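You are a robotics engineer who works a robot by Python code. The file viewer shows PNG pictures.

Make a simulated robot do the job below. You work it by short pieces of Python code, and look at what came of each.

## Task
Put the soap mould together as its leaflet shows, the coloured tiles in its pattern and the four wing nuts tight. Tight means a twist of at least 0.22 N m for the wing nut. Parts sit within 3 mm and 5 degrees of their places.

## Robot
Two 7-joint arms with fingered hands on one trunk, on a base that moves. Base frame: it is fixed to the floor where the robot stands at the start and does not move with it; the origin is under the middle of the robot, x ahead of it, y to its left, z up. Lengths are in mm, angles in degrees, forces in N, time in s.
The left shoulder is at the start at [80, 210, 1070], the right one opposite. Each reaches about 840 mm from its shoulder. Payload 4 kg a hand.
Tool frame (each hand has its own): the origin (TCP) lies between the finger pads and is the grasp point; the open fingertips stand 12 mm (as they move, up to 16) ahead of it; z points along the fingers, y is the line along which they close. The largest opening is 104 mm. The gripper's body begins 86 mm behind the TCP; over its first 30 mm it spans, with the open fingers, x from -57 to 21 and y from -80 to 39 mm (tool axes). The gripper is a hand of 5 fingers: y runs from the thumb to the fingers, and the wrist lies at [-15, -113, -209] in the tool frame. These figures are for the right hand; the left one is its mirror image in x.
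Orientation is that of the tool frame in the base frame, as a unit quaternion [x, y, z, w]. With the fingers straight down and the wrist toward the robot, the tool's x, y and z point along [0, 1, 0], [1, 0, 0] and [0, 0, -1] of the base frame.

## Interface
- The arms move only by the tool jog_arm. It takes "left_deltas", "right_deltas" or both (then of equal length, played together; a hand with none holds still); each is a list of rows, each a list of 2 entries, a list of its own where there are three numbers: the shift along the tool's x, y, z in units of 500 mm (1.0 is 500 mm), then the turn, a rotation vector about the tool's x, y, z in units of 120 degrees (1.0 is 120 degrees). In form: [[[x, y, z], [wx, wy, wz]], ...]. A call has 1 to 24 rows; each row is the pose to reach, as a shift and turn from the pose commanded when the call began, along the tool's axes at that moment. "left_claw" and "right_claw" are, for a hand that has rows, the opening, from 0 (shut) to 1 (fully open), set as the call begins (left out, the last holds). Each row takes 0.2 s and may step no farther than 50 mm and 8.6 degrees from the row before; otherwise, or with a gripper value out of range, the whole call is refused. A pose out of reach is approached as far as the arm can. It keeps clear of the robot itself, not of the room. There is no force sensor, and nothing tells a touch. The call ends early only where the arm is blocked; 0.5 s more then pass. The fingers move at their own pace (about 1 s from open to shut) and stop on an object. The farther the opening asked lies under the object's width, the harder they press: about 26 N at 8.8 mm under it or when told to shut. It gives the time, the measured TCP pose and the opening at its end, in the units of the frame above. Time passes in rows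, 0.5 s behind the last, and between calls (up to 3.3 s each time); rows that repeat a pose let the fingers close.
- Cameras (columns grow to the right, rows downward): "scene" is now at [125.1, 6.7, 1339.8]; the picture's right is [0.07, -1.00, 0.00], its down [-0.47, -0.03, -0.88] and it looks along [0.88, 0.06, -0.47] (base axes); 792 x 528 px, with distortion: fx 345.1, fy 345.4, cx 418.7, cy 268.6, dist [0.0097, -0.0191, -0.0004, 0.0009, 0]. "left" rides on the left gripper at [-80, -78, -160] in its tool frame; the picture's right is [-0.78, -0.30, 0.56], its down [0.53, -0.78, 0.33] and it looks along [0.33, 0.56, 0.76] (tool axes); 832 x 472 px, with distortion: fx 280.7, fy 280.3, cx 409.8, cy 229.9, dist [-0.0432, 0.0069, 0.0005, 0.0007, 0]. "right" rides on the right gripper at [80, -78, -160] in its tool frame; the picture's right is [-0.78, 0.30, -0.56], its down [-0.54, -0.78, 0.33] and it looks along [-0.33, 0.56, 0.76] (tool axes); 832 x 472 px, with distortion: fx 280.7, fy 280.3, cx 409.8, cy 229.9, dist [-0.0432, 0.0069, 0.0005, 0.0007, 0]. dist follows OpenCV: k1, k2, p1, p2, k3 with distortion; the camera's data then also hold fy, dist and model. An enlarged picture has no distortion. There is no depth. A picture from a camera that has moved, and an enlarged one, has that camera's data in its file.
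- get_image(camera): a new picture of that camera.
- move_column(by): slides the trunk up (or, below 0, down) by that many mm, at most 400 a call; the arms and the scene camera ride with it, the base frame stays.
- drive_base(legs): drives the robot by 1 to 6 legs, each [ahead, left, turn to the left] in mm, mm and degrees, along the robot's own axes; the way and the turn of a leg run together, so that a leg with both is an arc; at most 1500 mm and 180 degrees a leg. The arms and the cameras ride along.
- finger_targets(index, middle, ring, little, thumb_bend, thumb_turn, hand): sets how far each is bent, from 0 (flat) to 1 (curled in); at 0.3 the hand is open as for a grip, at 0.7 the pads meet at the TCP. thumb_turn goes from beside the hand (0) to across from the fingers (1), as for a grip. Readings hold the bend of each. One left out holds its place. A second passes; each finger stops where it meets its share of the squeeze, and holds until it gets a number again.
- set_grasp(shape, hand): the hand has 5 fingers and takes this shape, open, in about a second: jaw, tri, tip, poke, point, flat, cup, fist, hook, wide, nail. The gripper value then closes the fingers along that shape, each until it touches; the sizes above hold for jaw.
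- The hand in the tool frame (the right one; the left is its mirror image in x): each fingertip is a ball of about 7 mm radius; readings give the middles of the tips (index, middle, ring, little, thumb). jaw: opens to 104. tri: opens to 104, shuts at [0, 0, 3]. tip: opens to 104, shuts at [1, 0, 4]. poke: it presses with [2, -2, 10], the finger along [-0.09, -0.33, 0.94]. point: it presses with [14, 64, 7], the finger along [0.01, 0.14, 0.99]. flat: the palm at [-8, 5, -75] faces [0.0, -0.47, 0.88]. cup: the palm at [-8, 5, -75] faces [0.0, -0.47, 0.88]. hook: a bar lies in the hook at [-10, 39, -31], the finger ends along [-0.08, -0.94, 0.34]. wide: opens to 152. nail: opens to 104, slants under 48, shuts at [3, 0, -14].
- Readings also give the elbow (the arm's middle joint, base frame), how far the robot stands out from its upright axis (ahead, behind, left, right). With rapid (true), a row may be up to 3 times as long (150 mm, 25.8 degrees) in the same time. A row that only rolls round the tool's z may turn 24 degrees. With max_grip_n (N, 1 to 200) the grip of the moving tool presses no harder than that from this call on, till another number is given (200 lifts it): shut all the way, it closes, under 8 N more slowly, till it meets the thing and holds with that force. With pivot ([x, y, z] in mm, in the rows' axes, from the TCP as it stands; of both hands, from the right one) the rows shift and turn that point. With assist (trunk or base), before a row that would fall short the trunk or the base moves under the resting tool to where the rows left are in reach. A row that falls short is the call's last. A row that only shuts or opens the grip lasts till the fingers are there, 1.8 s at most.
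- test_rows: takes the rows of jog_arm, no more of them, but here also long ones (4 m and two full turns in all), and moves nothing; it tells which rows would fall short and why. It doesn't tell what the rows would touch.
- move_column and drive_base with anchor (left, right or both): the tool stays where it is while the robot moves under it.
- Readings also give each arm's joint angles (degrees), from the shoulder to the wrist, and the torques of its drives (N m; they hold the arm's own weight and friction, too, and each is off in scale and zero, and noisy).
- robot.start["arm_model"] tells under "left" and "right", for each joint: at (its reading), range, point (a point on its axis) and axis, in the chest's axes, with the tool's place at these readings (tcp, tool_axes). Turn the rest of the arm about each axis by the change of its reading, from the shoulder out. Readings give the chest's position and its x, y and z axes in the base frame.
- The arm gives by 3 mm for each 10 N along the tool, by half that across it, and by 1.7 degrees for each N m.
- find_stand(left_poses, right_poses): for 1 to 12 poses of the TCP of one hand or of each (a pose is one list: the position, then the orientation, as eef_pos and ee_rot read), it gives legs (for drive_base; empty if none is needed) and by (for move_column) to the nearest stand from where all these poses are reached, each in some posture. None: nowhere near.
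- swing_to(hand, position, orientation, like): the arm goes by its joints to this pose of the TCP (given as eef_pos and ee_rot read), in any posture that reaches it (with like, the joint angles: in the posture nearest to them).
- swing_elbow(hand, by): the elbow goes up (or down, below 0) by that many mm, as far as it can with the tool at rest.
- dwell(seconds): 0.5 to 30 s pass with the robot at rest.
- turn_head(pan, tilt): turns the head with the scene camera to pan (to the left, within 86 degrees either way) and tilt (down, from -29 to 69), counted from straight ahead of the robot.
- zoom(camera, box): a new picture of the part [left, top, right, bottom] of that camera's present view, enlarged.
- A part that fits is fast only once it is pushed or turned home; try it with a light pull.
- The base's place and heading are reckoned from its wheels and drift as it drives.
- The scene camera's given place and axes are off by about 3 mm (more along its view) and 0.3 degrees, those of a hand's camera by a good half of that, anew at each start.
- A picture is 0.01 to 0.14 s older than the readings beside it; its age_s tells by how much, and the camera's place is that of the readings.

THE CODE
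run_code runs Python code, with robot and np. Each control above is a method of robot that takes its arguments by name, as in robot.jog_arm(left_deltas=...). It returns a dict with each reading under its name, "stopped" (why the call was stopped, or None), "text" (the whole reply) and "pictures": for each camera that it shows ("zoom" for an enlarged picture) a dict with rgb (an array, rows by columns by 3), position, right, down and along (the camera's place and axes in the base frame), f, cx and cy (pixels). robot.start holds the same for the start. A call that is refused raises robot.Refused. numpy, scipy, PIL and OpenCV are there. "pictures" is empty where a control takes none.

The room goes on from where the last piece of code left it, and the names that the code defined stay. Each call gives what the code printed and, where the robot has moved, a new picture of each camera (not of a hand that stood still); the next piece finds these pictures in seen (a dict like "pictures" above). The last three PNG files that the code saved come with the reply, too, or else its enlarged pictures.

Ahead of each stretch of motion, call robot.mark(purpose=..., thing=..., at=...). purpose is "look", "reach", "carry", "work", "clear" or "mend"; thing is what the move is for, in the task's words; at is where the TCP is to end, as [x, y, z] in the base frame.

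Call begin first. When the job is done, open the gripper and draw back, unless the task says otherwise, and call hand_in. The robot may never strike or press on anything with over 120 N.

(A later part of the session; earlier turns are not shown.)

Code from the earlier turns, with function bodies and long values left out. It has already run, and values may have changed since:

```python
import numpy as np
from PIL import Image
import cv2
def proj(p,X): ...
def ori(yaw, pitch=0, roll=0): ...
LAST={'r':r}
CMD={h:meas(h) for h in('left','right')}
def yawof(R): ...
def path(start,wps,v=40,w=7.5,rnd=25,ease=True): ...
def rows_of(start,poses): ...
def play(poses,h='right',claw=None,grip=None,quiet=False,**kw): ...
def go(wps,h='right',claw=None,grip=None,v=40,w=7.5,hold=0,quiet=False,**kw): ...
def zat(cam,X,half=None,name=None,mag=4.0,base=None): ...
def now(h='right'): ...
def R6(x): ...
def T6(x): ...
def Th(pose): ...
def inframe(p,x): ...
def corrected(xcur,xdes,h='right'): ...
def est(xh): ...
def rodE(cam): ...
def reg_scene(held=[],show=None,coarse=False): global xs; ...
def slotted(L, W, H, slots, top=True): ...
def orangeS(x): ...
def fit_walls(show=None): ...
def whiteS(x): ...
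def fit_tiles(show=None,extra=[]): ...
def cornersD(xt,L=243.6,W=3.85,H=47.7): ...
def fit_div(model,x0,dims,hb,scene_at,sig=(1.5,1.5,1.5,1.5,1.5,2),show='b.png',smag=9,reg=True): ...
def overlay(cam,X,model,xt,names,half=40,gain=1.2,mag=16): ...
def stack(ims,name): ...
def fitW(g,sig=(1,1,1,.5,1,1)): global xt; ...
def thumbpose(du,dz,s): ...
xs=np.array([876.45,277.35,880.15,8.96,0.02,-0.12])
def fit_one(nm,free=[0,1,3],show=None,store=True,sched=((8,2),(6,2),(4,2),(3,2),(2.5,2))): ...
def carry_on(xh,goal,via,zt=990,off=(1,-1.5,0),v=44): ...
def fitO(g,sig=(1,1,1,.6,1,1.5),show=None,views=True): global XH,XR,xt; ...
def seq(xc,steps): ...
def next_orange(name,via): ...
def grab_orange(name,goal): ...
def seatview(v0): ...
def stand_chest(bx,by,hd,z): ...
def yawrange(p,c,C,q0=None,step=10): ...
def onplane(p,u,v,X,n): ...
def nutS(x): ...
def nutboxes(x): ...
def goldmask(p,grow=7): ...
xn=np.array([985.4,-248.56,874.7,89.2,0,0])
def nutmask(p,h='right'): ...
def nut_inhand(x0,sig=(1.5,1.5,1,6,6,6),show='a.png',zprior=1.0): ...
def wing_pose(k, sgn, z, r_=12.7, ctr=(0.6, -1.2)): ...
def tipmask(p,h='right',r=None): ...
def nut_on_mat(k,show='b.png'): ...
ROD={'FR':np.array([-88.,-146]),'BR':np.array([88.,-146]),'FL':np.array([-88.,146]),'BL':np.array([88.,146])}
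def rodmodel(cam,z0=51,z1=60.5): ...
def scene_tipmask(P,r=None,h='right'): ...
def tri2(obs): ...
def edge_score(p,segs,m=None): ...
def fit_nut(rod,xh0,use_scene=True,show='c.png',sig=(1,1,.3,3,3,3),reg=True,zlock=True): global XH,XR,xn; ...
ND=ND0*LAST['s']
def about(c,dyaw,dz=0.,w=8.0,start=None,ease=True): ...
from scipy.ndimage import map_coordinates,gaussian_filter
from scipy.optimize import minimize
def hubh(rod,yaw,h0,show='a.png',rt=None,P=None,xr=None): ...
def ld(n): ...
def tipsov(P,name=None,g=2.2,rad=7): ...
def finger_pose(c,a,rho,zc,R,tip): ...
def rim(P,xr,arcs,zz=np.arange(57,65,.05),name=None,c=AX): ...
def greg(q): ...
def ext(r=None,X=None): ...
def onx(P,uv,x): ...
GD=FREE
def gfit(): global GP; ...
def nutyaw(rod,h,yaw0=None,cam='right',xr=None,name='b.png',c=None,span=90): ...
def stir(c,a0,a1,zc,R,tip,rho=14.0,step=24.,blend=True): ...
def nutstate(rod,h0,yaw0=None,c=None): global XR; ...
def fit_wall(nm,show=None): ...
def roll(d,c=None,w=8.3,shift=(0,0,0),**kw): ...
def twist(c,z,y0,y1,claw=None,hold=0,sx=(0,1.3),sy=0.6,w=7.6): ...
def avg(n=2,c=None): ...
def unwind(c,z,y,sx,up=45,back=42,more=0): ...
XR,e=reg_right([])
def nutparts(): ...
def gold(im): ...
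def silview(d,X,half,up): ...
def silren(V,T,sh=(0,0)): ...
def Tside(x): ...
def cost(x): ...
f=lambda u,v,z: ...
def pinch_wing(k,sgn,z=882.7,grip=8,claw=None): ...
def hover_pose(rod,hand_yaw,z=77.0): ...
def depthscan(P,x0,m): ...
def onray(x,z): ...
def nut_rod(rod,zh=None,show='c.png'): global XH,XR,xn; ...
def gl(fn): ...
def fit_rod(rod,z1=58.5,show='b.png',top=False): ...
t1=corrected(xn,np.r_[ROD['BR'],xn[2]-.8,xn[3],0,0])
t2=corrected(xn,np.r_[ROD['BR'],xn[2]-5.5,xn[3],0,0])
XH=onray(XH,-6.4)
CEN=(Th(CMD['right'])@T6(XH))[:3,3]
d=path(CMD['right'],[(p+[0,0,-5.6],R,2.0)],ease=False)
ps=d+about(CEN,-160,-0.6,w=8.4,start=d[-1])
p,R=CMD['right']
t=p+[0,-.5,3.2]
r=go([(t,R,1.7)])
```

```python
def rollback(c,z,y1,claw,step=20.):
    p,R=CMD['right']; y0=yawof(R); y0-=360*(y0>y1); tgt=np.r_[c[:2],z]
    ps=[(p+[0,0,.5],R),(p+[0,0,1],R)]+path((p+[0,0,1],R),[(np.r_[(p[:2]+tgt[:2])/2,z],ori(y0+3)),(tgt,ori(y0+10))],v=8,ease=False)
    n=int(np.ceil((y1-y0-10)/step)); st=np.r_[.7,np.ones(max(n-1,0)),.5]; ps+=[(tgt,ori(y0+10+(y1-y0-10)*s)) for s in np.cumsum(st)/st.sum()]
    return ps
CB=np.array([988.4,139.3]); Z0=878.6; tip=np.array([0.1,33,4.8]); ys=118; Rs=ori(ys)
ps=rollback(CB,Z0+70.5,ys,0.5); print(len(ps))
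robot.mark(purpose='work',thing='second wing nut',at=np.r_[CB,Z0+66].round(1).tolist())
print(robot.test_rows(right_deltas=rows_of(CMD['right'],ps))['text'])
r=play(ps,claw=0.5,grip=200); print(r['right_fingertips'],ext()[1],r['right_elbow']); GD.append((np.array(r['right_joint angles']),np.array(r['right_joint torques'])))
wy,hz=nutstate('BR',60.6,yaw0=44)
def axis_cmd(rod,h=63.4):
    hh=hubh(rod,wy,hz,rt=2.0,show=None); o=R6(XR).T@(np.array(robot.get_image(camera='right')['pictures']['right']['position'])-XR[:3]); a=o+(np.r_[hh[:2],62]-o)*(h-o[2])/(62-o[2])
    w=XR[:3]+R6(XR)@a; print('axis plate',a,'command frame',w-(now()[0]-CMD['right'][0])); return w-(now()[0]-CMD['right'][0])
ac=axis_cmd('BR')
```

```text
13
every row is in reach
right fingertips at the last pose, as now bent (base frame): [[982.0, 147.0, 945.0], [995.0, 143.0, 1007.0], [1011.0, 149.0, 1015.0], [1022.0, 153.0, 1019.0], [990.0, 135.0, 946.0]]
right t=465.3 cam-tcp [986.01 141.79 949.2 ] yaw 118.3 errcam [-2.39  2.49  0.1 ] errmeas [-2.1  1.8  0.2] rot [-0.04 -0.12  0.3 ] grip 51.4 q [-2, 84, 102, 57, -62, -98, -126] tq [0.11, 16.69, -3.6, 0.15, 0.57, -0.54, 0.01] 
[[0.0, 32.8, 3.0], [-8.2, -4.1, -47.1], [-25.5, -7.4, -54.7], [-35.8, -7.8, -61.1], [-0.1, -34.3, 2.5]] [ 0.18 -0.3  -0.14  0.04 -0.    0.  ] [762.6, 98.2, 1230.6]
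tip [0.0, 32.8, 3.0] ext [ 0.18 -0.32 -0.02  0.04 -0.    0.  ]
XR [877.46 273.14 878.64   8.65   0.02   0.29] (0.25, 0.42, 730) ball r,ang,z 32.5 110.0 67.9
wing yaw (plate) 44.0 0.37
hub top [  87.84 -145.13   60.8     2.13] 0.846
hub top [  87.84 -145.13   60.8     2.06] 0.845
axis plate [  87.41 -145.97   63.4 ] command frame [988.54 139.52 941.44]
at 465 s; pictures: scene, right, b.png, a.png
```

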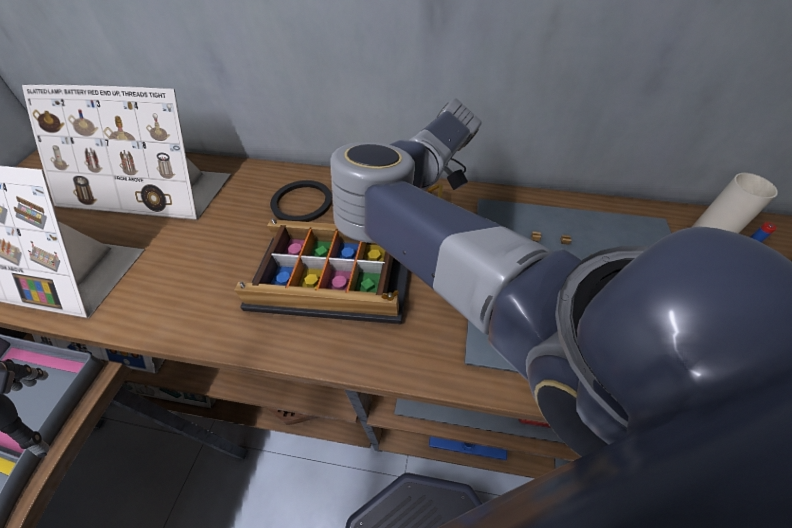

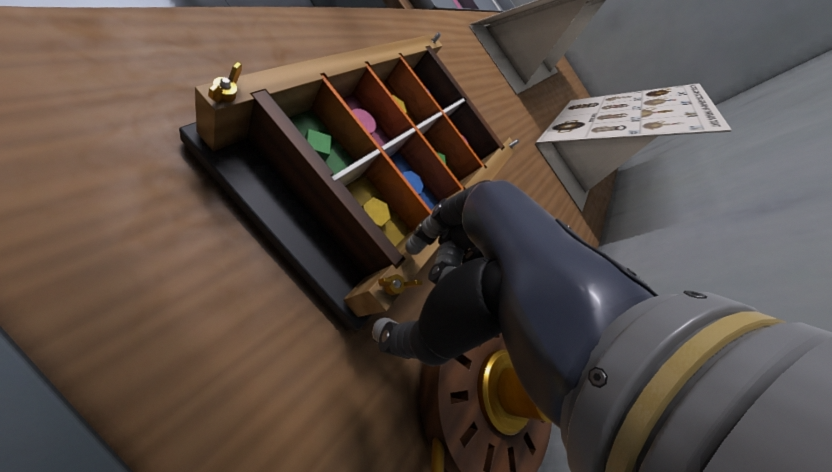

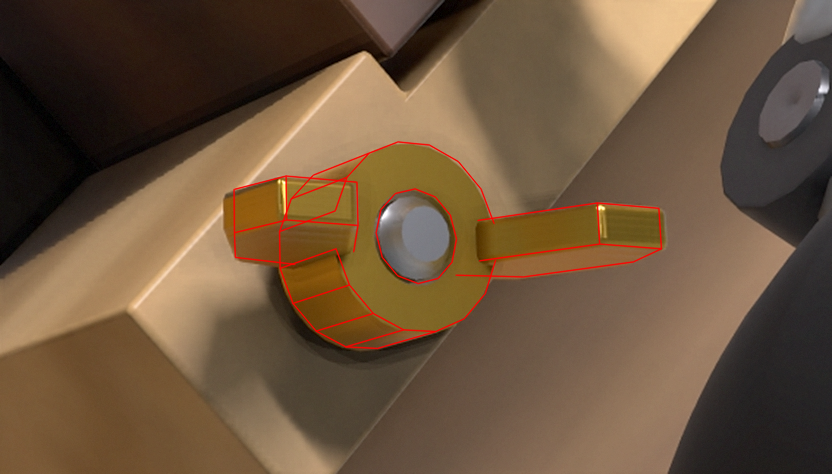

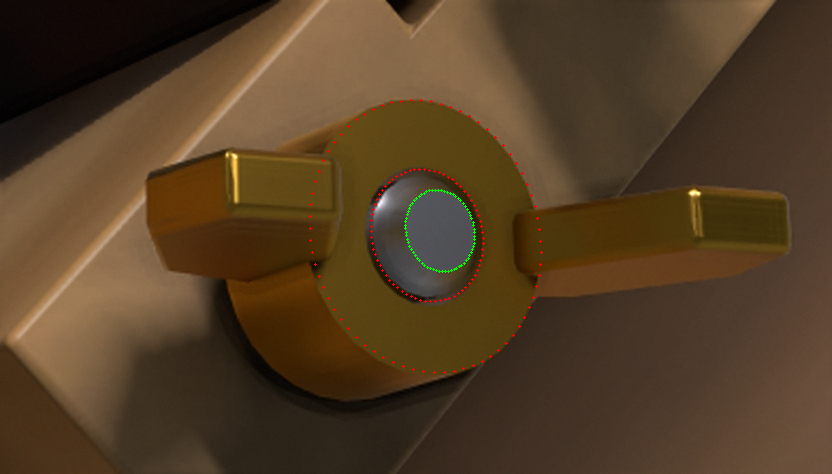

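```python
CB=ac[:2].copy(); Z0=878.1; tip=np.array([0,32.9,4.0])
def stir(c,a0,a1,z0,z1,R,tip,rho=14.2,step=30.):
    n=int(np.ceil(abs(a1-a0)/step-.1)); st=np.r_[.5,np.ones(max(n-1,0)),.5]; t=np.cumsum(st)/st.sum()
    return [finger_pose(c,a0+(a1-a0)*s,rho,z0+(z1-z0)*s,R,tip) for s in t]
a0=ys+5; AF=ys-40-1080
ps=[finger_pose(CB,a0,27,Z0+65.5,Rs,tip),finger_pose(CB,a0,19,Z0+64.2,Rs,tip),finger_pose(CB,a0,15,Z0+64,Rs,tip)]+stir(CB,a0,AF,Z0+64,Z0+62.5,Rs,tip); print(len(ps))
print(robot.test_rows(right_deltas=rows_of(CMD['right'],ps[:24]))['text'])
robot.mark(purpose='work',thing='second wing nut',at=ps[-1][0].round(1).tolist())
r=play(ps)
wy,hz=nutstate('BR',57.7,yaw0=30)
```

```text
42
every row is in reach
right fingertips at the last pose, as now bent (base frame): [[979.0, 130.0, 941.0], [1004.0, 101.0, 992.0], [1019.0, 106.0, 1000.0], [1030.0, 111.0, 1007.0], [1010.0, 71.0, 942.0]]
right t=474.7 cam-tcp [1003.97  128.3   946.15] yaw 118.2 errcam [-2.96  3.94  1.55] errmeas [-1.53  3.54  0.4 ] rot [ 0.02 -0.19  0.2 ] grip 60.6 q [3, 83, 102, 52, -62, -98, -126] tq [0.61, 17.34, -3.43, 0.88, 0.0, -0.64, 0.09] 
tip [-2.3, 41.3, 4.4] ext [-0.45 -2.69  0.72  0.02 -0.02 -0.11]
XR [877.27 273.31 879.06   8.81  -0.01   0.34] (0.22, 0.41, 640) ball r,ang,z 23.8 81.0 62.9
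wing yaw (plate) 75.0 0.18
hub top [  88.52 -146.2    61.03    1.75] 0.742
at 475 s; pictures: scene, right, b.png, a.png
```

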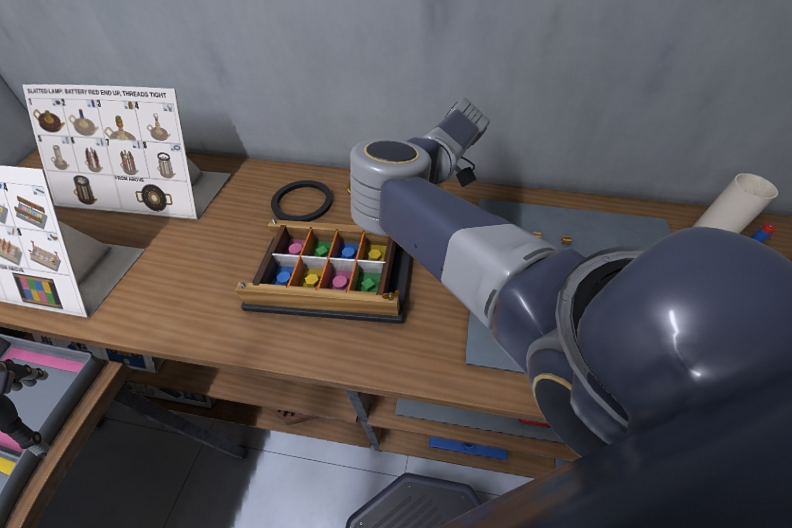

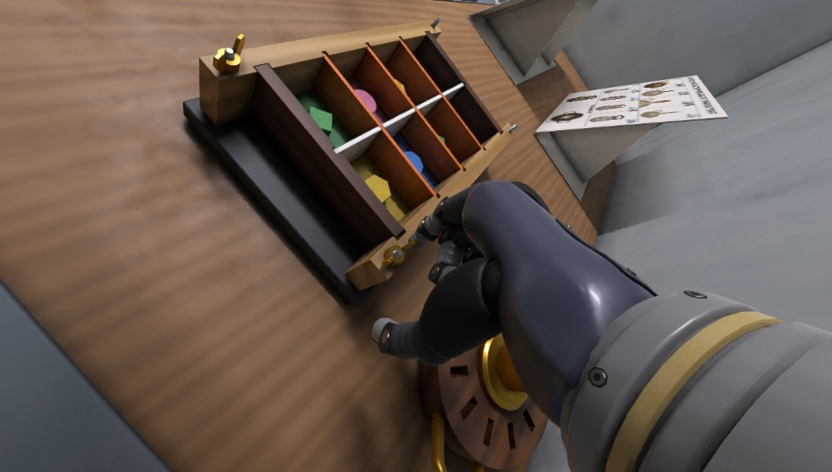

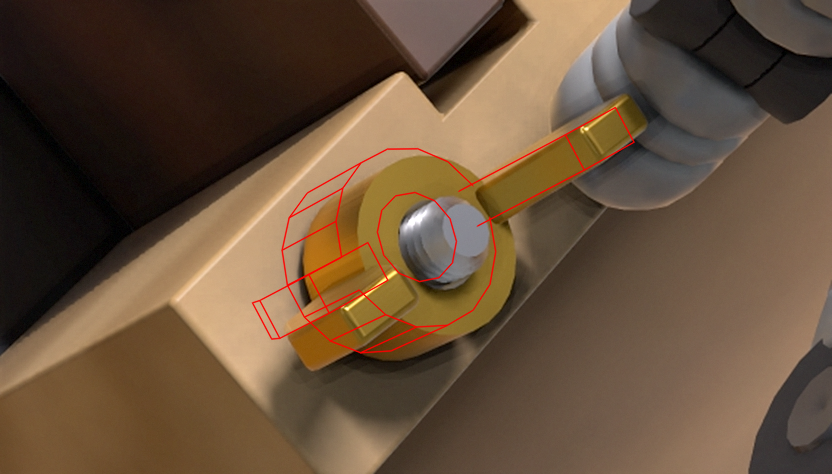

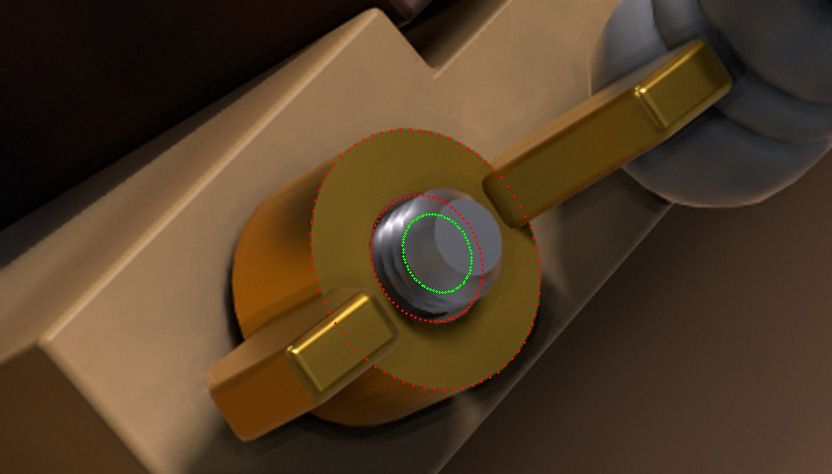

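```python
def hubh(rod,yaw,h0,show='a.png',rt=2.0,P=None,xr=None,sd=.8):
    xr=XR if xr is None else xr
    P=P or zat('right',xr[:3]+R6(xr)@np.r_[ROD[rod],61.],mag=24); q=inframe(P,xr)
    I=np.log(P['rgb'].astype(float)+12); Gs={s:[gaussian_filter(I,(s,s,0),order=o)*s/1.5 for o in((0,1,0),(1,0,0))] for s in(1.5,3.5)}
    th=np.radians(np.arange(0,360,5)); Uu=np.c_[np.cos(th),np.sin(th),0*th]; okw=abs(np.sin(th-np.radians(yaw)))>.35
    d=q['position'][:2]-ROD[rod]; near=Uu[:,:2]@d/np.linalg.norm(d)>-.2
    def ring(c,r,z,ok=None,s=1.5):
        G=Gs[s]; X=np.r_[c,z]+r*Uu; a=proj(q,X); b=proj(q,X+.01*np.c_[-Uu[:,1],Uu[:,0],0*th]); t=b-a; t/=np.linalg.norm(t,axis=1)[:,None]
        g=np.stack([map_coordinates(G[0][...,k],[a[:,1],a[:,0]],order=1)*-t[:,1]+map_coordinates(G[1][...,k],[a[:,1],a[:,0]],order=1)*t[:,0] for k in range(3)],1)
        v=np.sqrt(np.minimum(np.linalg.norm(g,axis=1),.12)); return (v[ok] if ok is not None else v).mean(),a
    # hub first (on the plane z=h0), then the rod's tip along the hub's axis
    fh=lambda c,s:-(ring(c,ND[0],h0,okw,s)[0]+.7*ring(c,ND[2],h0,near,s)[0])
    gr=[ROD[rod]+[a,b] for a in np.arange(-3,3.1,.3) for b in np.arange(-3,3.1,.3)]; c=min(gr,key=lambda c:fh(c,3.5))
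    c=minimize(lambda c:fh(c,1.5),c,method='Nelder-Mead',options=dict(xatol=.005,initial_simplex=np.vstack([c,c+np.eye(2)*.12]))).x
    zz=h0+np.arange(max(-1,62-h0-2.2),62-h0+2.2,.02); tt_=np.array([-d[1],d[0]])/np.linalg.norm(d)
    sc=np.array([[ring(c+s*tt_,rt,z)[0] for z in zz] for s in(-.2,-.1,0,.1,.2)]); i,j=np.unravel_index(sc.argmax(),sc.shape); dz=zz[j]-h0
    im=np.clip(P['rgb']*1.3,0,255).astype(np.uint8).copy()
    for c_,r_,z,col in((c,ND[0],h0,(255,0,0)),(c,ND[2],h0,(255,0,0)),(c+(i-2)*.1*tt_,rt,zz[j],(0,255,0))):
        for a in ring(c_,r_,z)[1]: cv2.circle(im,(int(round(a[0])),int(round(a[1]))),1,col,-1)
    if show: Image.fromarray(im).save(show)
    o=q['position']; a=o+(np.r_[c,zz[j]]-o)*(62-o[2])/(zz[j]-o[2]); print('rod tip proud by',round(dz,2),round(sc.max(),3)); return np.r_[a[:2],62-dz]
hh=hubh('BR',75,58.5); print(hh)
print(xs); _,e2=reg_scene([]); print(xs,e2)
```

```text
rod tip proud by 3.96 0.32
[  89.18 -144.13   58.04]
[877.4  277.75 879.32   8.86  -0.02  -0.53]
[877.48 277.7  879.39   8.98  -0.03  -0.5 ] (0.0, 0.33, 837)
at 475 s; pictures: a.png
```

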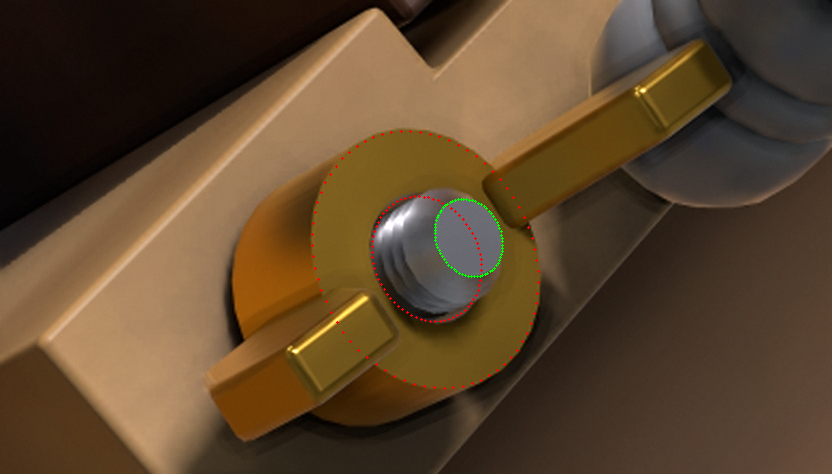

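```python
ps=[finger_pose(CB,a,rho,Z0+62.3,Rs,tip) for a,rho in((95,17),(115,17),(130,15),(135,13))]
robot.mark(purpose='mend',thing='second wing nut',at=ps[-1][0].round(1).tolist())
r=play(ps); AF=135
wy,hz=nutstate('BR',58.0,yaw0=75); ac=axis_cmd('BR')
```

```text
right t=476.2 cam-tcp [991.07 127.41 944.31] yaw 118.2 errcam [-3.72  7.75 -0.09] errmeas [-4.09  6.04 -0.7 ] rot [-0.08 -0.1   0.18] grip 55.1 q [0, 83, 102, 57, -61, -99, -128] tq [4.03, 17.0, -5.93, 2.28, -0.74, 0.03, -0.01] 
tip [0.7, 36.3, 3.9] ext [ 3.37 -8.25  3.12  0.01 -0.   -0.02]
XR [878.43 273.72 878.6    8.67  -0.07   0.27] (0.24, 0.35, 637) ball r,ang,z 21.3 122.0 61.9
wing yaw (plate) 120.0 0.34
rod tip proud by 3.92 0.274
rod tip proud by 3.84 0.269
axis plate [  87.63 -146.03   63.4 ] command frame [991.07 134.95 941.86]
at 476 s; pictures: scene, right, b.png, a.png
```

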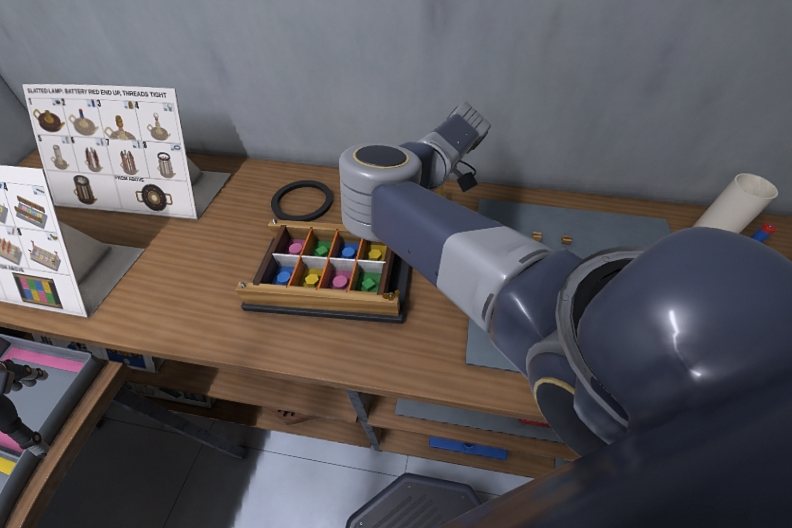

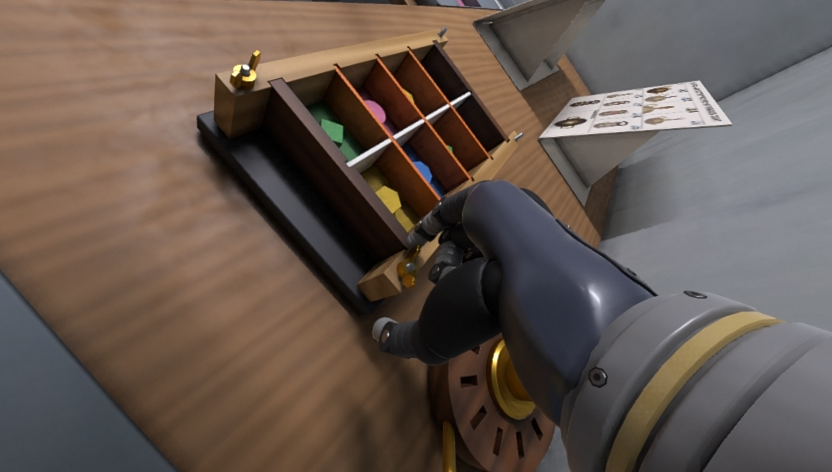

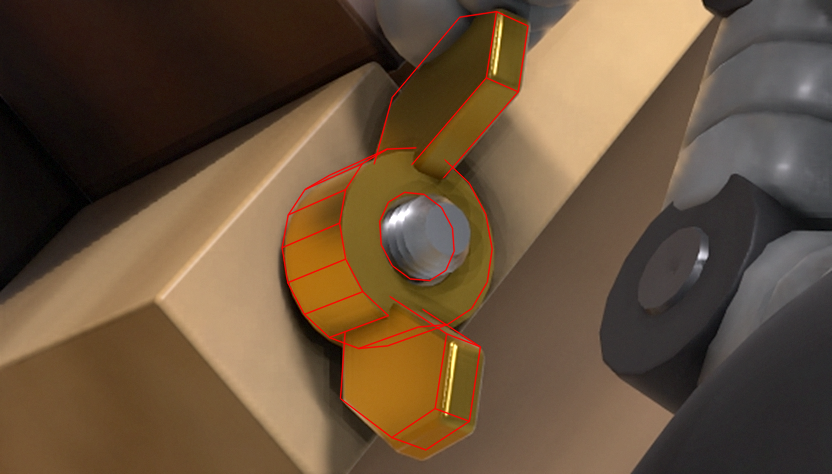

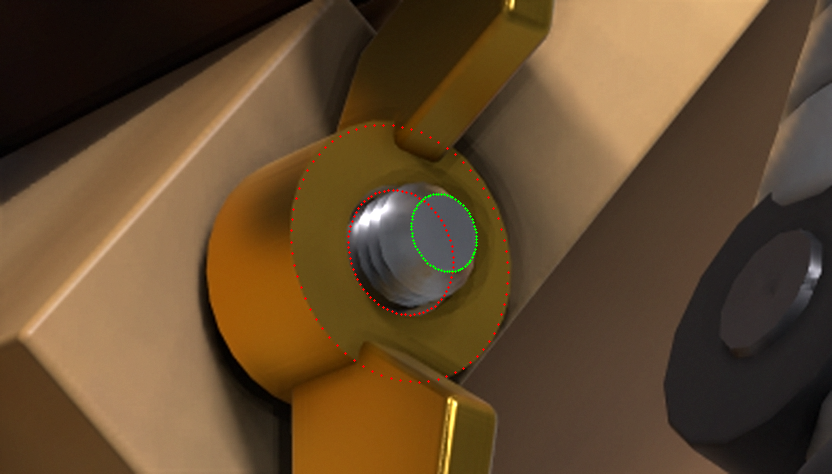

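```python
def stir(c,a0,a1,z0,z1,R,tip,rho=14.0,step=24.,ff=3.0):
    n=int(np.ceil(abs(a1-a0)/step-.1)); st=np.r_[.5,np.ones(max(n-1,0)),.5]; t=np.cumsum(st)/st.sum(); y=yawof(R); out=[]
    for i,s in enumerate(t):
        a=a0+(a1-a0)*s; p,_=finger_pose(c,a,rho,z0+(z1-z0)*s,R,tip); out.append((p-min(1,(i+1)/2)*ff*np.cos(np.radians(a+65-y))*np.r_[R[:2,1],0],R))
    return out
CB=np.array([989.0,139.0]); zc=Z0+62.3
ps=[finger_pose(CB,a,rho,zc,Rs,tip) for a,rho in((133,27),(160,28),(182,22),(185,14.5))]+stir(CB,185,141-360,zc,zc-.3,Rs,tip); print(len(ps))
robot.mark(purpose='work',thing='second wing nut',at=ps[-1][0].round(1).tolist())
r=play(ps); AF=141-360
wy,hz=nutstate('BR',57.1,yaw0=95); ac=axis_cmd('BR'); _,e2=reg_scene([]); print(xs,e2)
```

```text
22
right t=481.1 cam-tcp [990.05 121.11 945.13] yaw 118.2 errcam [-3.57  2.44  1.03] errmeas [-2.51  2.13  0.6 ] rot [-0.12  0.06  0.21] grip 55.8 q [1, 84, 102, 58, -62, -100, -128] tq [-0.55, 18.24, -3.52, -0.15, 0.98, -0.17, -0.01] 
tip [0.1, 35.1, 4.1] ext [ 1.84  1.56  0.38  0.01 -0.02  0.01]
XR [876.61 273.11 879.62   8.71   0.04   0.38] (0.23, 0.35, 608) ball r,ang,z 15.6 132.0 62.0
wing yaw (plate) 108.0 0.23
rod tip proud by 4.96 0.274
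rod tip proud by 4.96 0.274
axis plate [  88.53 -145.52   63.4 ] command frame [989.47 139.01 941.43]
[877.55 277.83 879.48   9.02  -0.02  -0.51] (0.0, 0.31, 769)
at 481 s; pictures: scene, right, b.png, a.png
```

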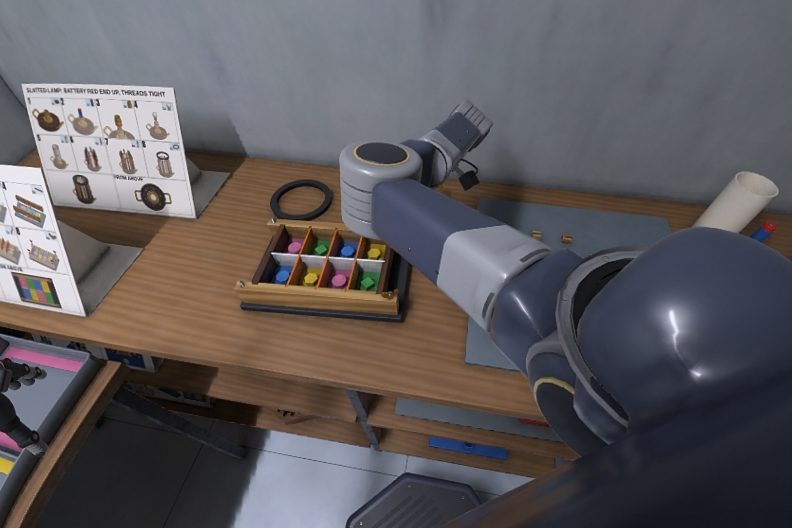

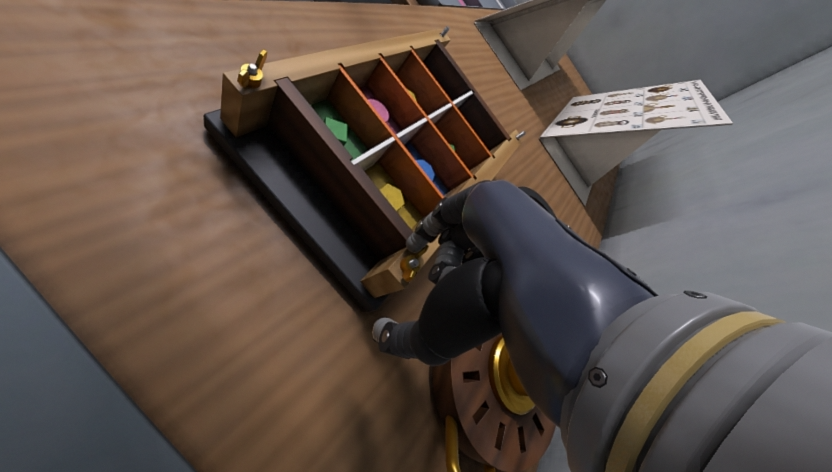

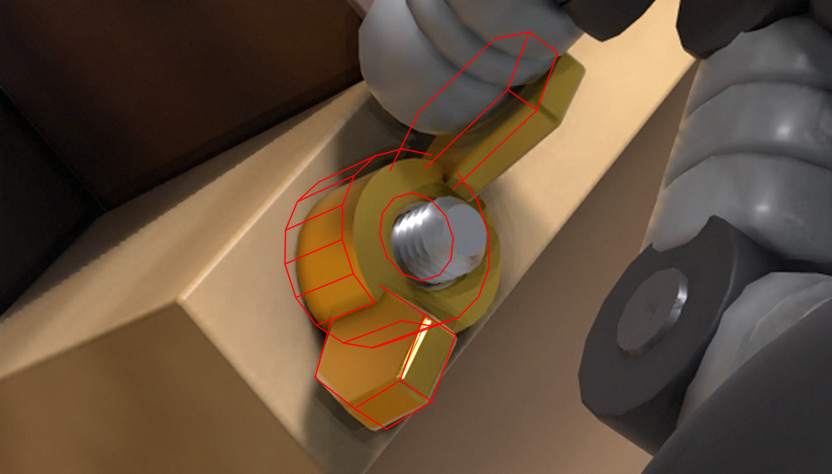

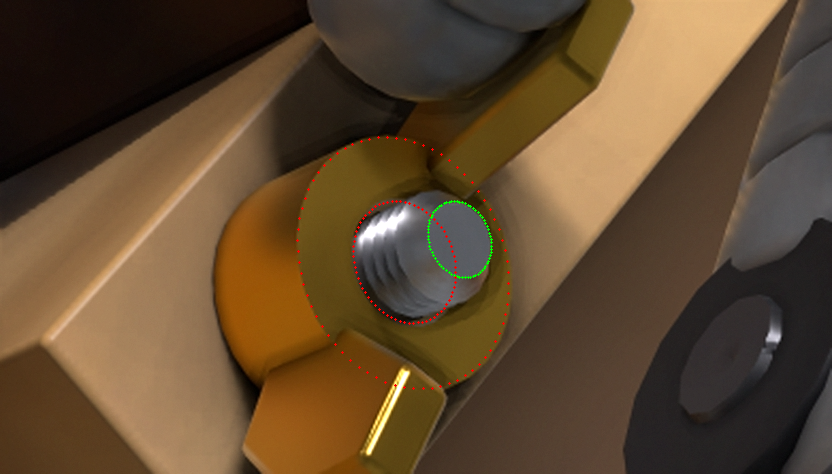

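```python
def tw_pose(cf,z,y,sx,sy=0.6):
    R=ori(y); return np.r_[cf(y),z]+R@np.array([sx,sy,0]),R
def twist(cf,z,y0,y1,sxf,claw=None,hold=0,w=8.2,pre=[],n=1):
    k=int(np.ceil(abs(y1-y0)/w)); ys_=np.r_[[y0]*hold,np.linspace(y0,y1,k+1)[1:]]; ps=pre+[tw_pose(cf,z,y,sxf(y)) for y in ys_]
    t=robot.test_rows(right_deltas=rows_of(CMD['right'],ps[:24]))['text']
    if not t.startswith('every'): print(t); raise RuntimeError('reach')
    r=play(ps,claw=claw); print(r['right_fingertips'][0],r['right_fingertips'][4]); return avg(n,cf(y1))
cf=lambda y:np.array([np.interp(y,[-48,118],[987.2,989.4]),139.1]); zt=Z0+64.8
sxf=lambda y:np.interp(y,[-30,0,30,90],[6.3,5,2.5,0])
pA=tw_pose(cf,zt+.8,153,0); p,R=CMD['right']
ps=path(CMD['right'],[(p+7*np.array([np.cos(np.radians(150)),np.sin(np.radians(150)),0]),ori(124),8),(pA[0],pA[1],8)],w=8.4,ease=False); print(len(ps))
print(robot.test_rows(right_deltas=rows_of(CMD['right'],ps))['text'])
```

```text
5
every row is in reach
right fingertips at the last pose, as now bent (base frame): [[956.0, 157.0, 940.0], [995.0, 148.0, 991.0], [1004.0, 161.0, 999.0], [1010.0, 170.0, 1006.0], [1017.0, 126.0, 941.0]]
at 481 s; pictures: scene
```

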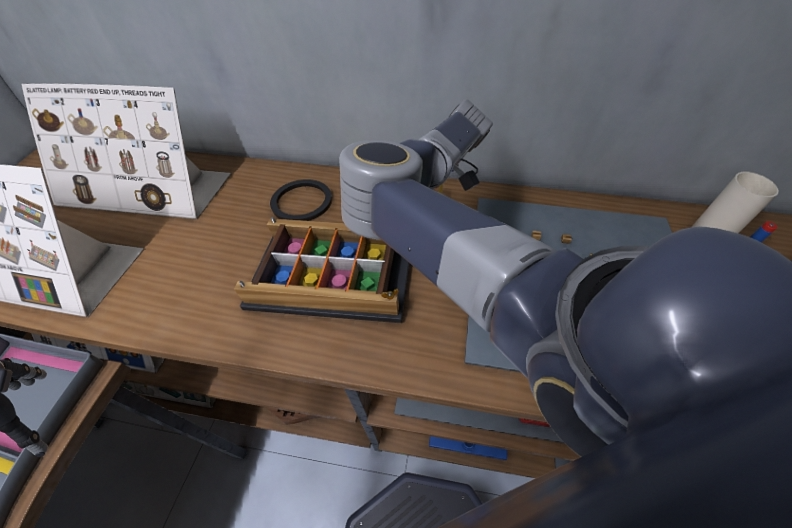

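```python
robot.mark(purpose='work',thing='second wing nut',at=pA[0].round(1).tolist())
r=play(ps)
W=twist(cf,zt,153,32,sxf,claw=0.125,hold=2,n=0)
wy,hz=nutstate('BR',56.8,yaw0=0); ac=axis_cmd('BR')
```

```text
right t=483.0 cam-tcp [986.15 141.17 943.7 ] yaw 153.1 errcam [-2.72  1.8   0.  ] errmeas [-1.87  1.13 -1.7 ] rot [-0.19 -0.07  0.14] grip 52.3 q [8, 82, 97, 30, -69, -108, -141] tq [-0.51, 18.35, -1.57, 0.47, 0.37, -0.63, 0.06] 
right t=487.7 cam-tcp [987.03 144.   946.72] yaw 32.0 errcam [-0.46  2.53  3.82] errmeas [-1.79  3.23  3.3 ] rot [ 0.01 -0.38  0.05] grip 11.4 q [-29, 91, 113, 92, -53, -46, -67] tq [-0.88, 12.96, -3.12, -0.08, 0.18, 0.07, 0.11] 
[2.4, 6.6, 2.1] [-1.3, -14.8, 3.1]
Tz [-0.12] mean -0.12 F tool [0.9 0.4 5.1] J7 [0.11]
tip [2.4, 6.6, 2.1] ext [-0.21  1.1  -5.02 -0.02 -0.03 -0.15]
XR [879.6  273.3  879.82   8.47   0.47   0.07] (0.1, 0.33, 1273) ball r,ang,z 8.9 57.0 66.1
wing yaw (plate) -6.0 0.13
rod tip proud by 5.06 0.229
rod tip proud by 5.24 0.231
axis plate [  87.58 -146.12   63.4 ] command frame [988.37 138.65 938.1 ]
at 488 s; pictures: scene, right, b.png, a.png
```

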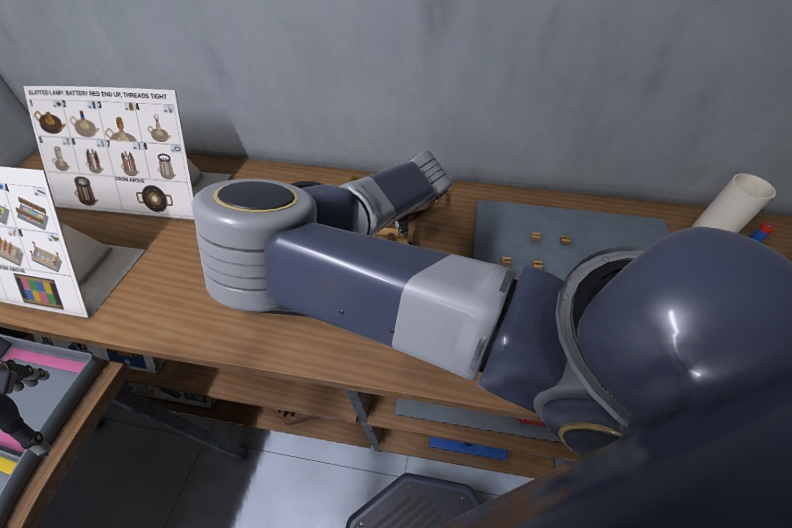

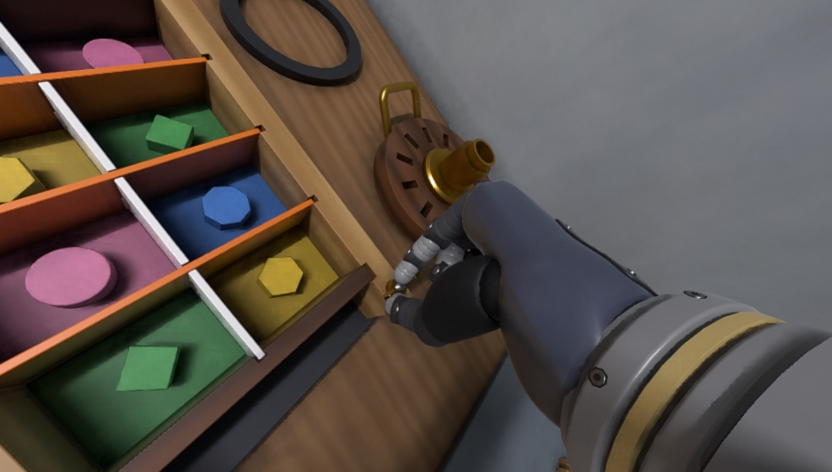

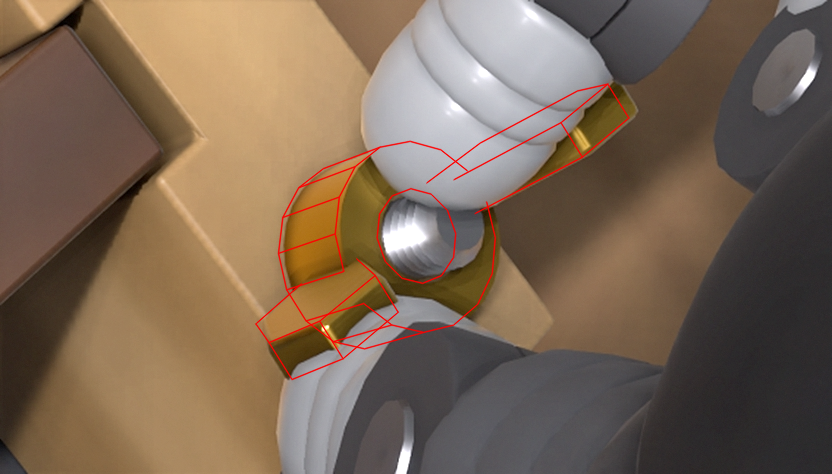

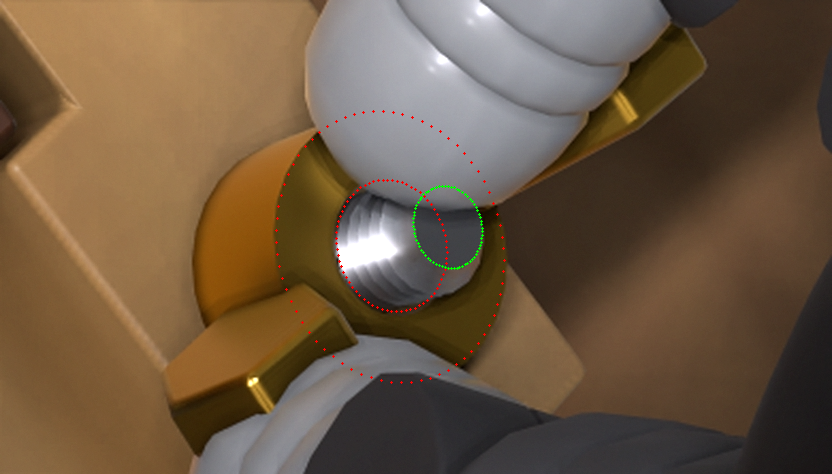

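```python
robot.mark(purpose='work',thing='second wing nut',at=tw_pose(cf,zt,5,4)[0].round(1).tolist())
r=play([tw_pose(cf,zt+1,39,1.2),tw_pose(cf,zt,45,0)],claw=0.27); print(r['right_fingertips'][0],r['right_fingertips'][4],ext()[1])
sxf=lambda y:np.interp(y,[-45,-15,15,42],[6.3,5,2.3,0])
W=twist(cf,zt-.3,45,0,sxf,claw=0.16,hold=1,w=7.6,n=1)
wy,hz=nutstate('BR',56.8,yaw0=-22); ac=axis_cmd('BR')
```

```text
right t=488.6 cam-tcp [987.09 141.89 942.98] yaw 44.9 errcam [-1.77  2.36  0.08] errmeas [-2.46  1.58  0.6 ] rot [-0.12  0.01 -0.09] grip 27.5 q [-25, 90, 111, 91, -49, -56, -81] tq [0.11, 13.73, -5.23, 0.13, 0.46, -0.03, 0.01] 
[0.2, 21.9, 3.7] [-0.7, -22.1, 3.3] [-0.19 -0.4  -0.07  0.01  0.02  0.04]
right t=490.9 cam-tcp [986.36 143.92 943.67] yaw 0.2 errcam [-2.07  1.17  1.07] errmeas [-1.84  0.65  0.5 ] rot [-0.09 -0.04  0.19] grip 14.4 q [-35, 94, 115, 88, -93, -28, -4] tq [-1.48, 14.65, -5.03, -2.06, 0.34, 0.66, 0.26] 
[0.9, 13.9, 3.2] [-3.9, -16.1, 3.6]
Tz [-0.11 -0.12] mean -0.115 F tool [3.7 0.4 0.9] J7 [0.26, 0.26]
tip [0.9, 13.9, 3.2] ext [ 0.38  3.65 -0.83 -0.01 -0.   -0.16]
XR [877.23 272.58 880.73   8.59   0.46   0.56] (0.06, 0.42, 1124) ball r,ang,z 14.9 6.0 61.8
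wing yaw (plate) -27.0 0.26
rod tip proud by 4.98 0.329
rod tip proud by 5.0 0.329
axis plate [  87.34 -145.56   63.4 ] command frame [987.85 140.1  941.17]
at 491 s; pictures: scene, right, b.png, a.png
```

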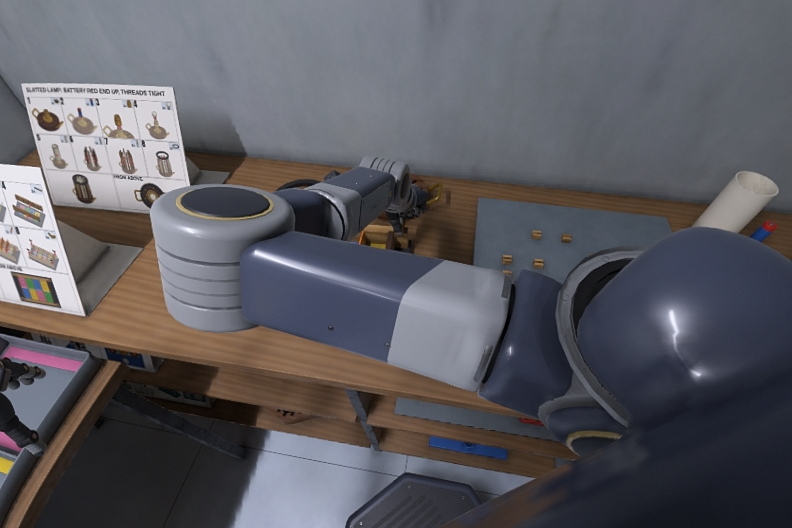

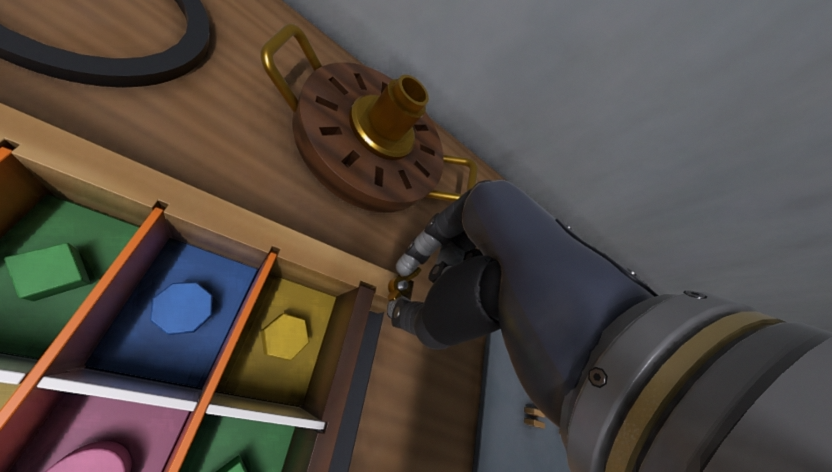

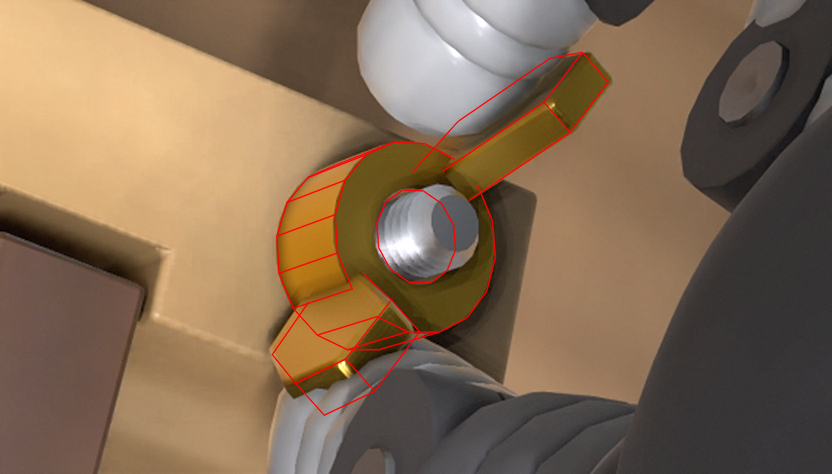

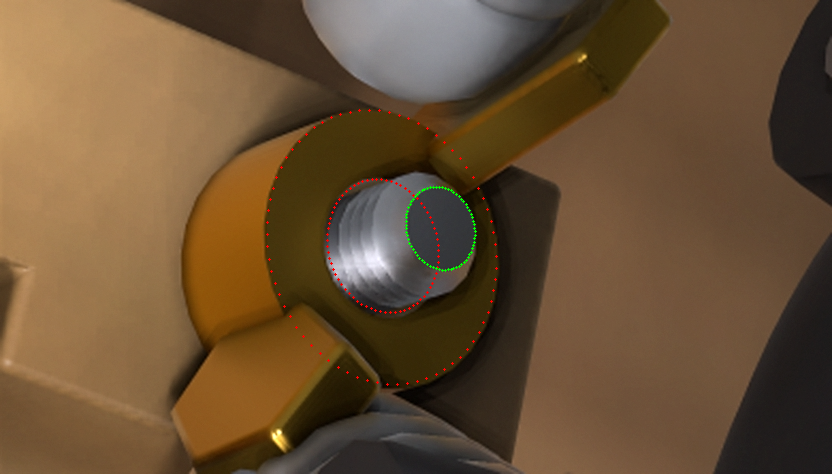

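```python
sxf=lambda y:np.interp(y,[-100,-80,-50,-20,0],[6.5,5.8,4.0,3.0,3.65])
W=twist(cf,zt-.5,0,-50,sxf,w=8.4,n=1)
wy,hz=nutstate('BR',56.8,yaw0=-62); ac=axis_cmd('BR'); print(LAST['r']['right joints allow a turn about the tool\'s z of'])
```

```text
right t=493.5 cam-tcp [990.82 145.13 943.47] yaw -49.4 errcam [0.17 3.92 1.07] errmeas [-2.45  2.79  1.4 ] rot [-0.07 -0.39  0.55] grip 14.5 q [-32, 79, 96, 64, -119, -68, 77] tq [-0.2, 14.84, -4.43, 2.26, -0.8, -0.24, 0.14] 
[2.3, 13.5, 3.3] [-8.5, -17.4, 2.8]
Tz [-0.18 -0.22] mean -0.2 F tool [-1.8  0.5  1.3] J7 [0.14, 0.14]
tip [2.3, 13.5, 3.3] ext [-1.2  -1.7  -1.58  0.03 -0.   -0.2 ]
XR [879.38 274.69 880.99   8.6    0.96  -0.53] (0.03, 0.28, 441) ball r,ang,z 15.4 -32.0 60.8
wing yaw (plate) -59.0 0.19
rod tip proud by 5.18 0.314
rod tip proud by 5.18 0.314
axis plate [  87.64 -145.23   63.4 ] command frame [987.23 139.21 941.77]
Traceback (most recent call last):
  File "code271", line 3, in <module>
    wy,hz=nutstate('BR',56.8,yaw0=-62); ac=axis_cmd('BR'); print(LAST['r']['right joints allow a turn about the tool\'s z of'])
                                                                 ~~~~~~~~~^^^^^^^^^^^^^^^^^^^^^^^^^^^^^^^^^^^^^^^^^^^^^^^^^^^^
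KeyError: "right joints allow a turn about the tool's z of"
at 494 s; pictures: scene, right, b.png, a.png
```

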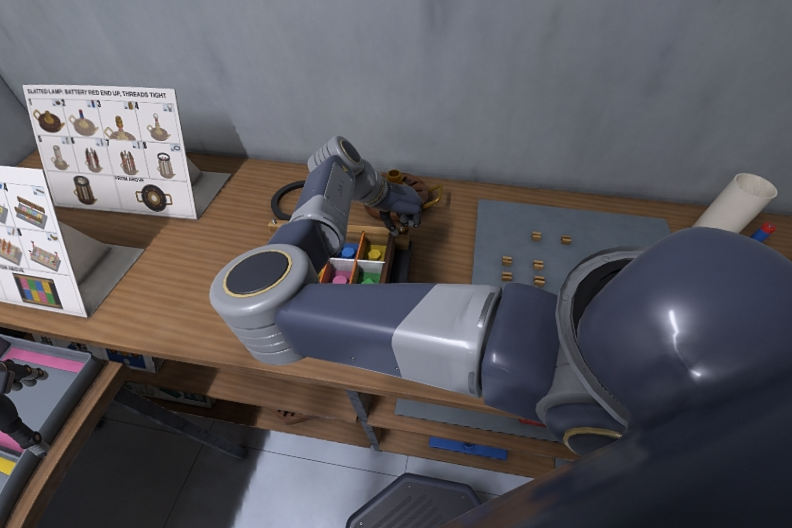

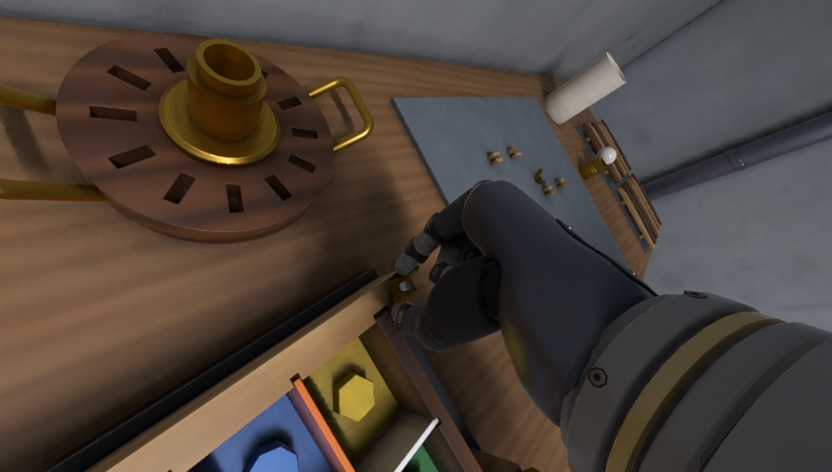

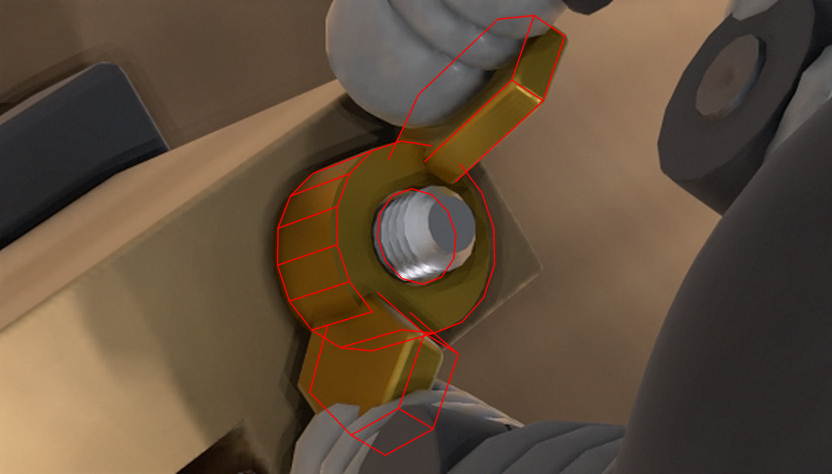

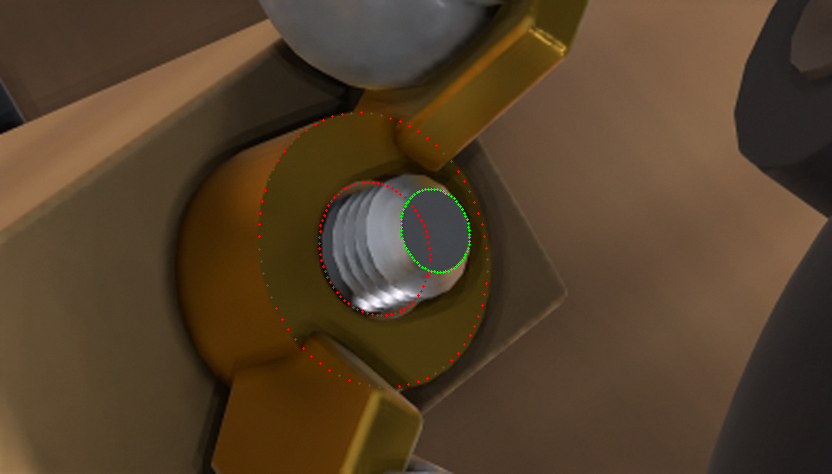

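```python
def tw_pose(cf,z,y,sx,sy=None):
    R=ori(y); return np.r_[cf(y),z]+R@np.array([sx,SY if sy is None else sy,0]),R
SY=1.6
W=twist(cf,zt-.5,-50,-86,sxf,claw=0.125,w=7.3,n=1)
wy,hz=nutstate('BR',56.8,yaw0=-82)
```

```text
right t=495.5 cam-tcp [992.38 139.69 943.47] yaw -85.1 errcam [-0.93  1.76  1.07] errmeas [-1.71  1.88 -1.4 ] rot [-0.4  -0.17  0.85] grip 12.3 q [-17, 80, 94, 39, -121, -94, 114] tq [0.9, 16.13, -2.92, 1.87, -0.99, -1.6, 0.26] 
[1.8, 10.4, 3.1] [-13.0, -19.0, 1.7]
Tz [-0.42 -0.44] mean -0.43 F tool [-3.2  3.   0.2] J7 [0.26, 0.3]
tip [1.8, 10.4, 3.1] ext [-3.01 -3.3   0.01  0.01 -0.   -0.39]
XR [877.9  273.26 880.48   8.47   0.5    0.15] (0.03, 0.39, 352) ball r,ang,z 15.0 -61.0 61.5
wing yaw (plate) -86.0 0.13
rod tip proud by 5.34 0.302
at 496 s; pictures: scene, right, b.png, a.png
```

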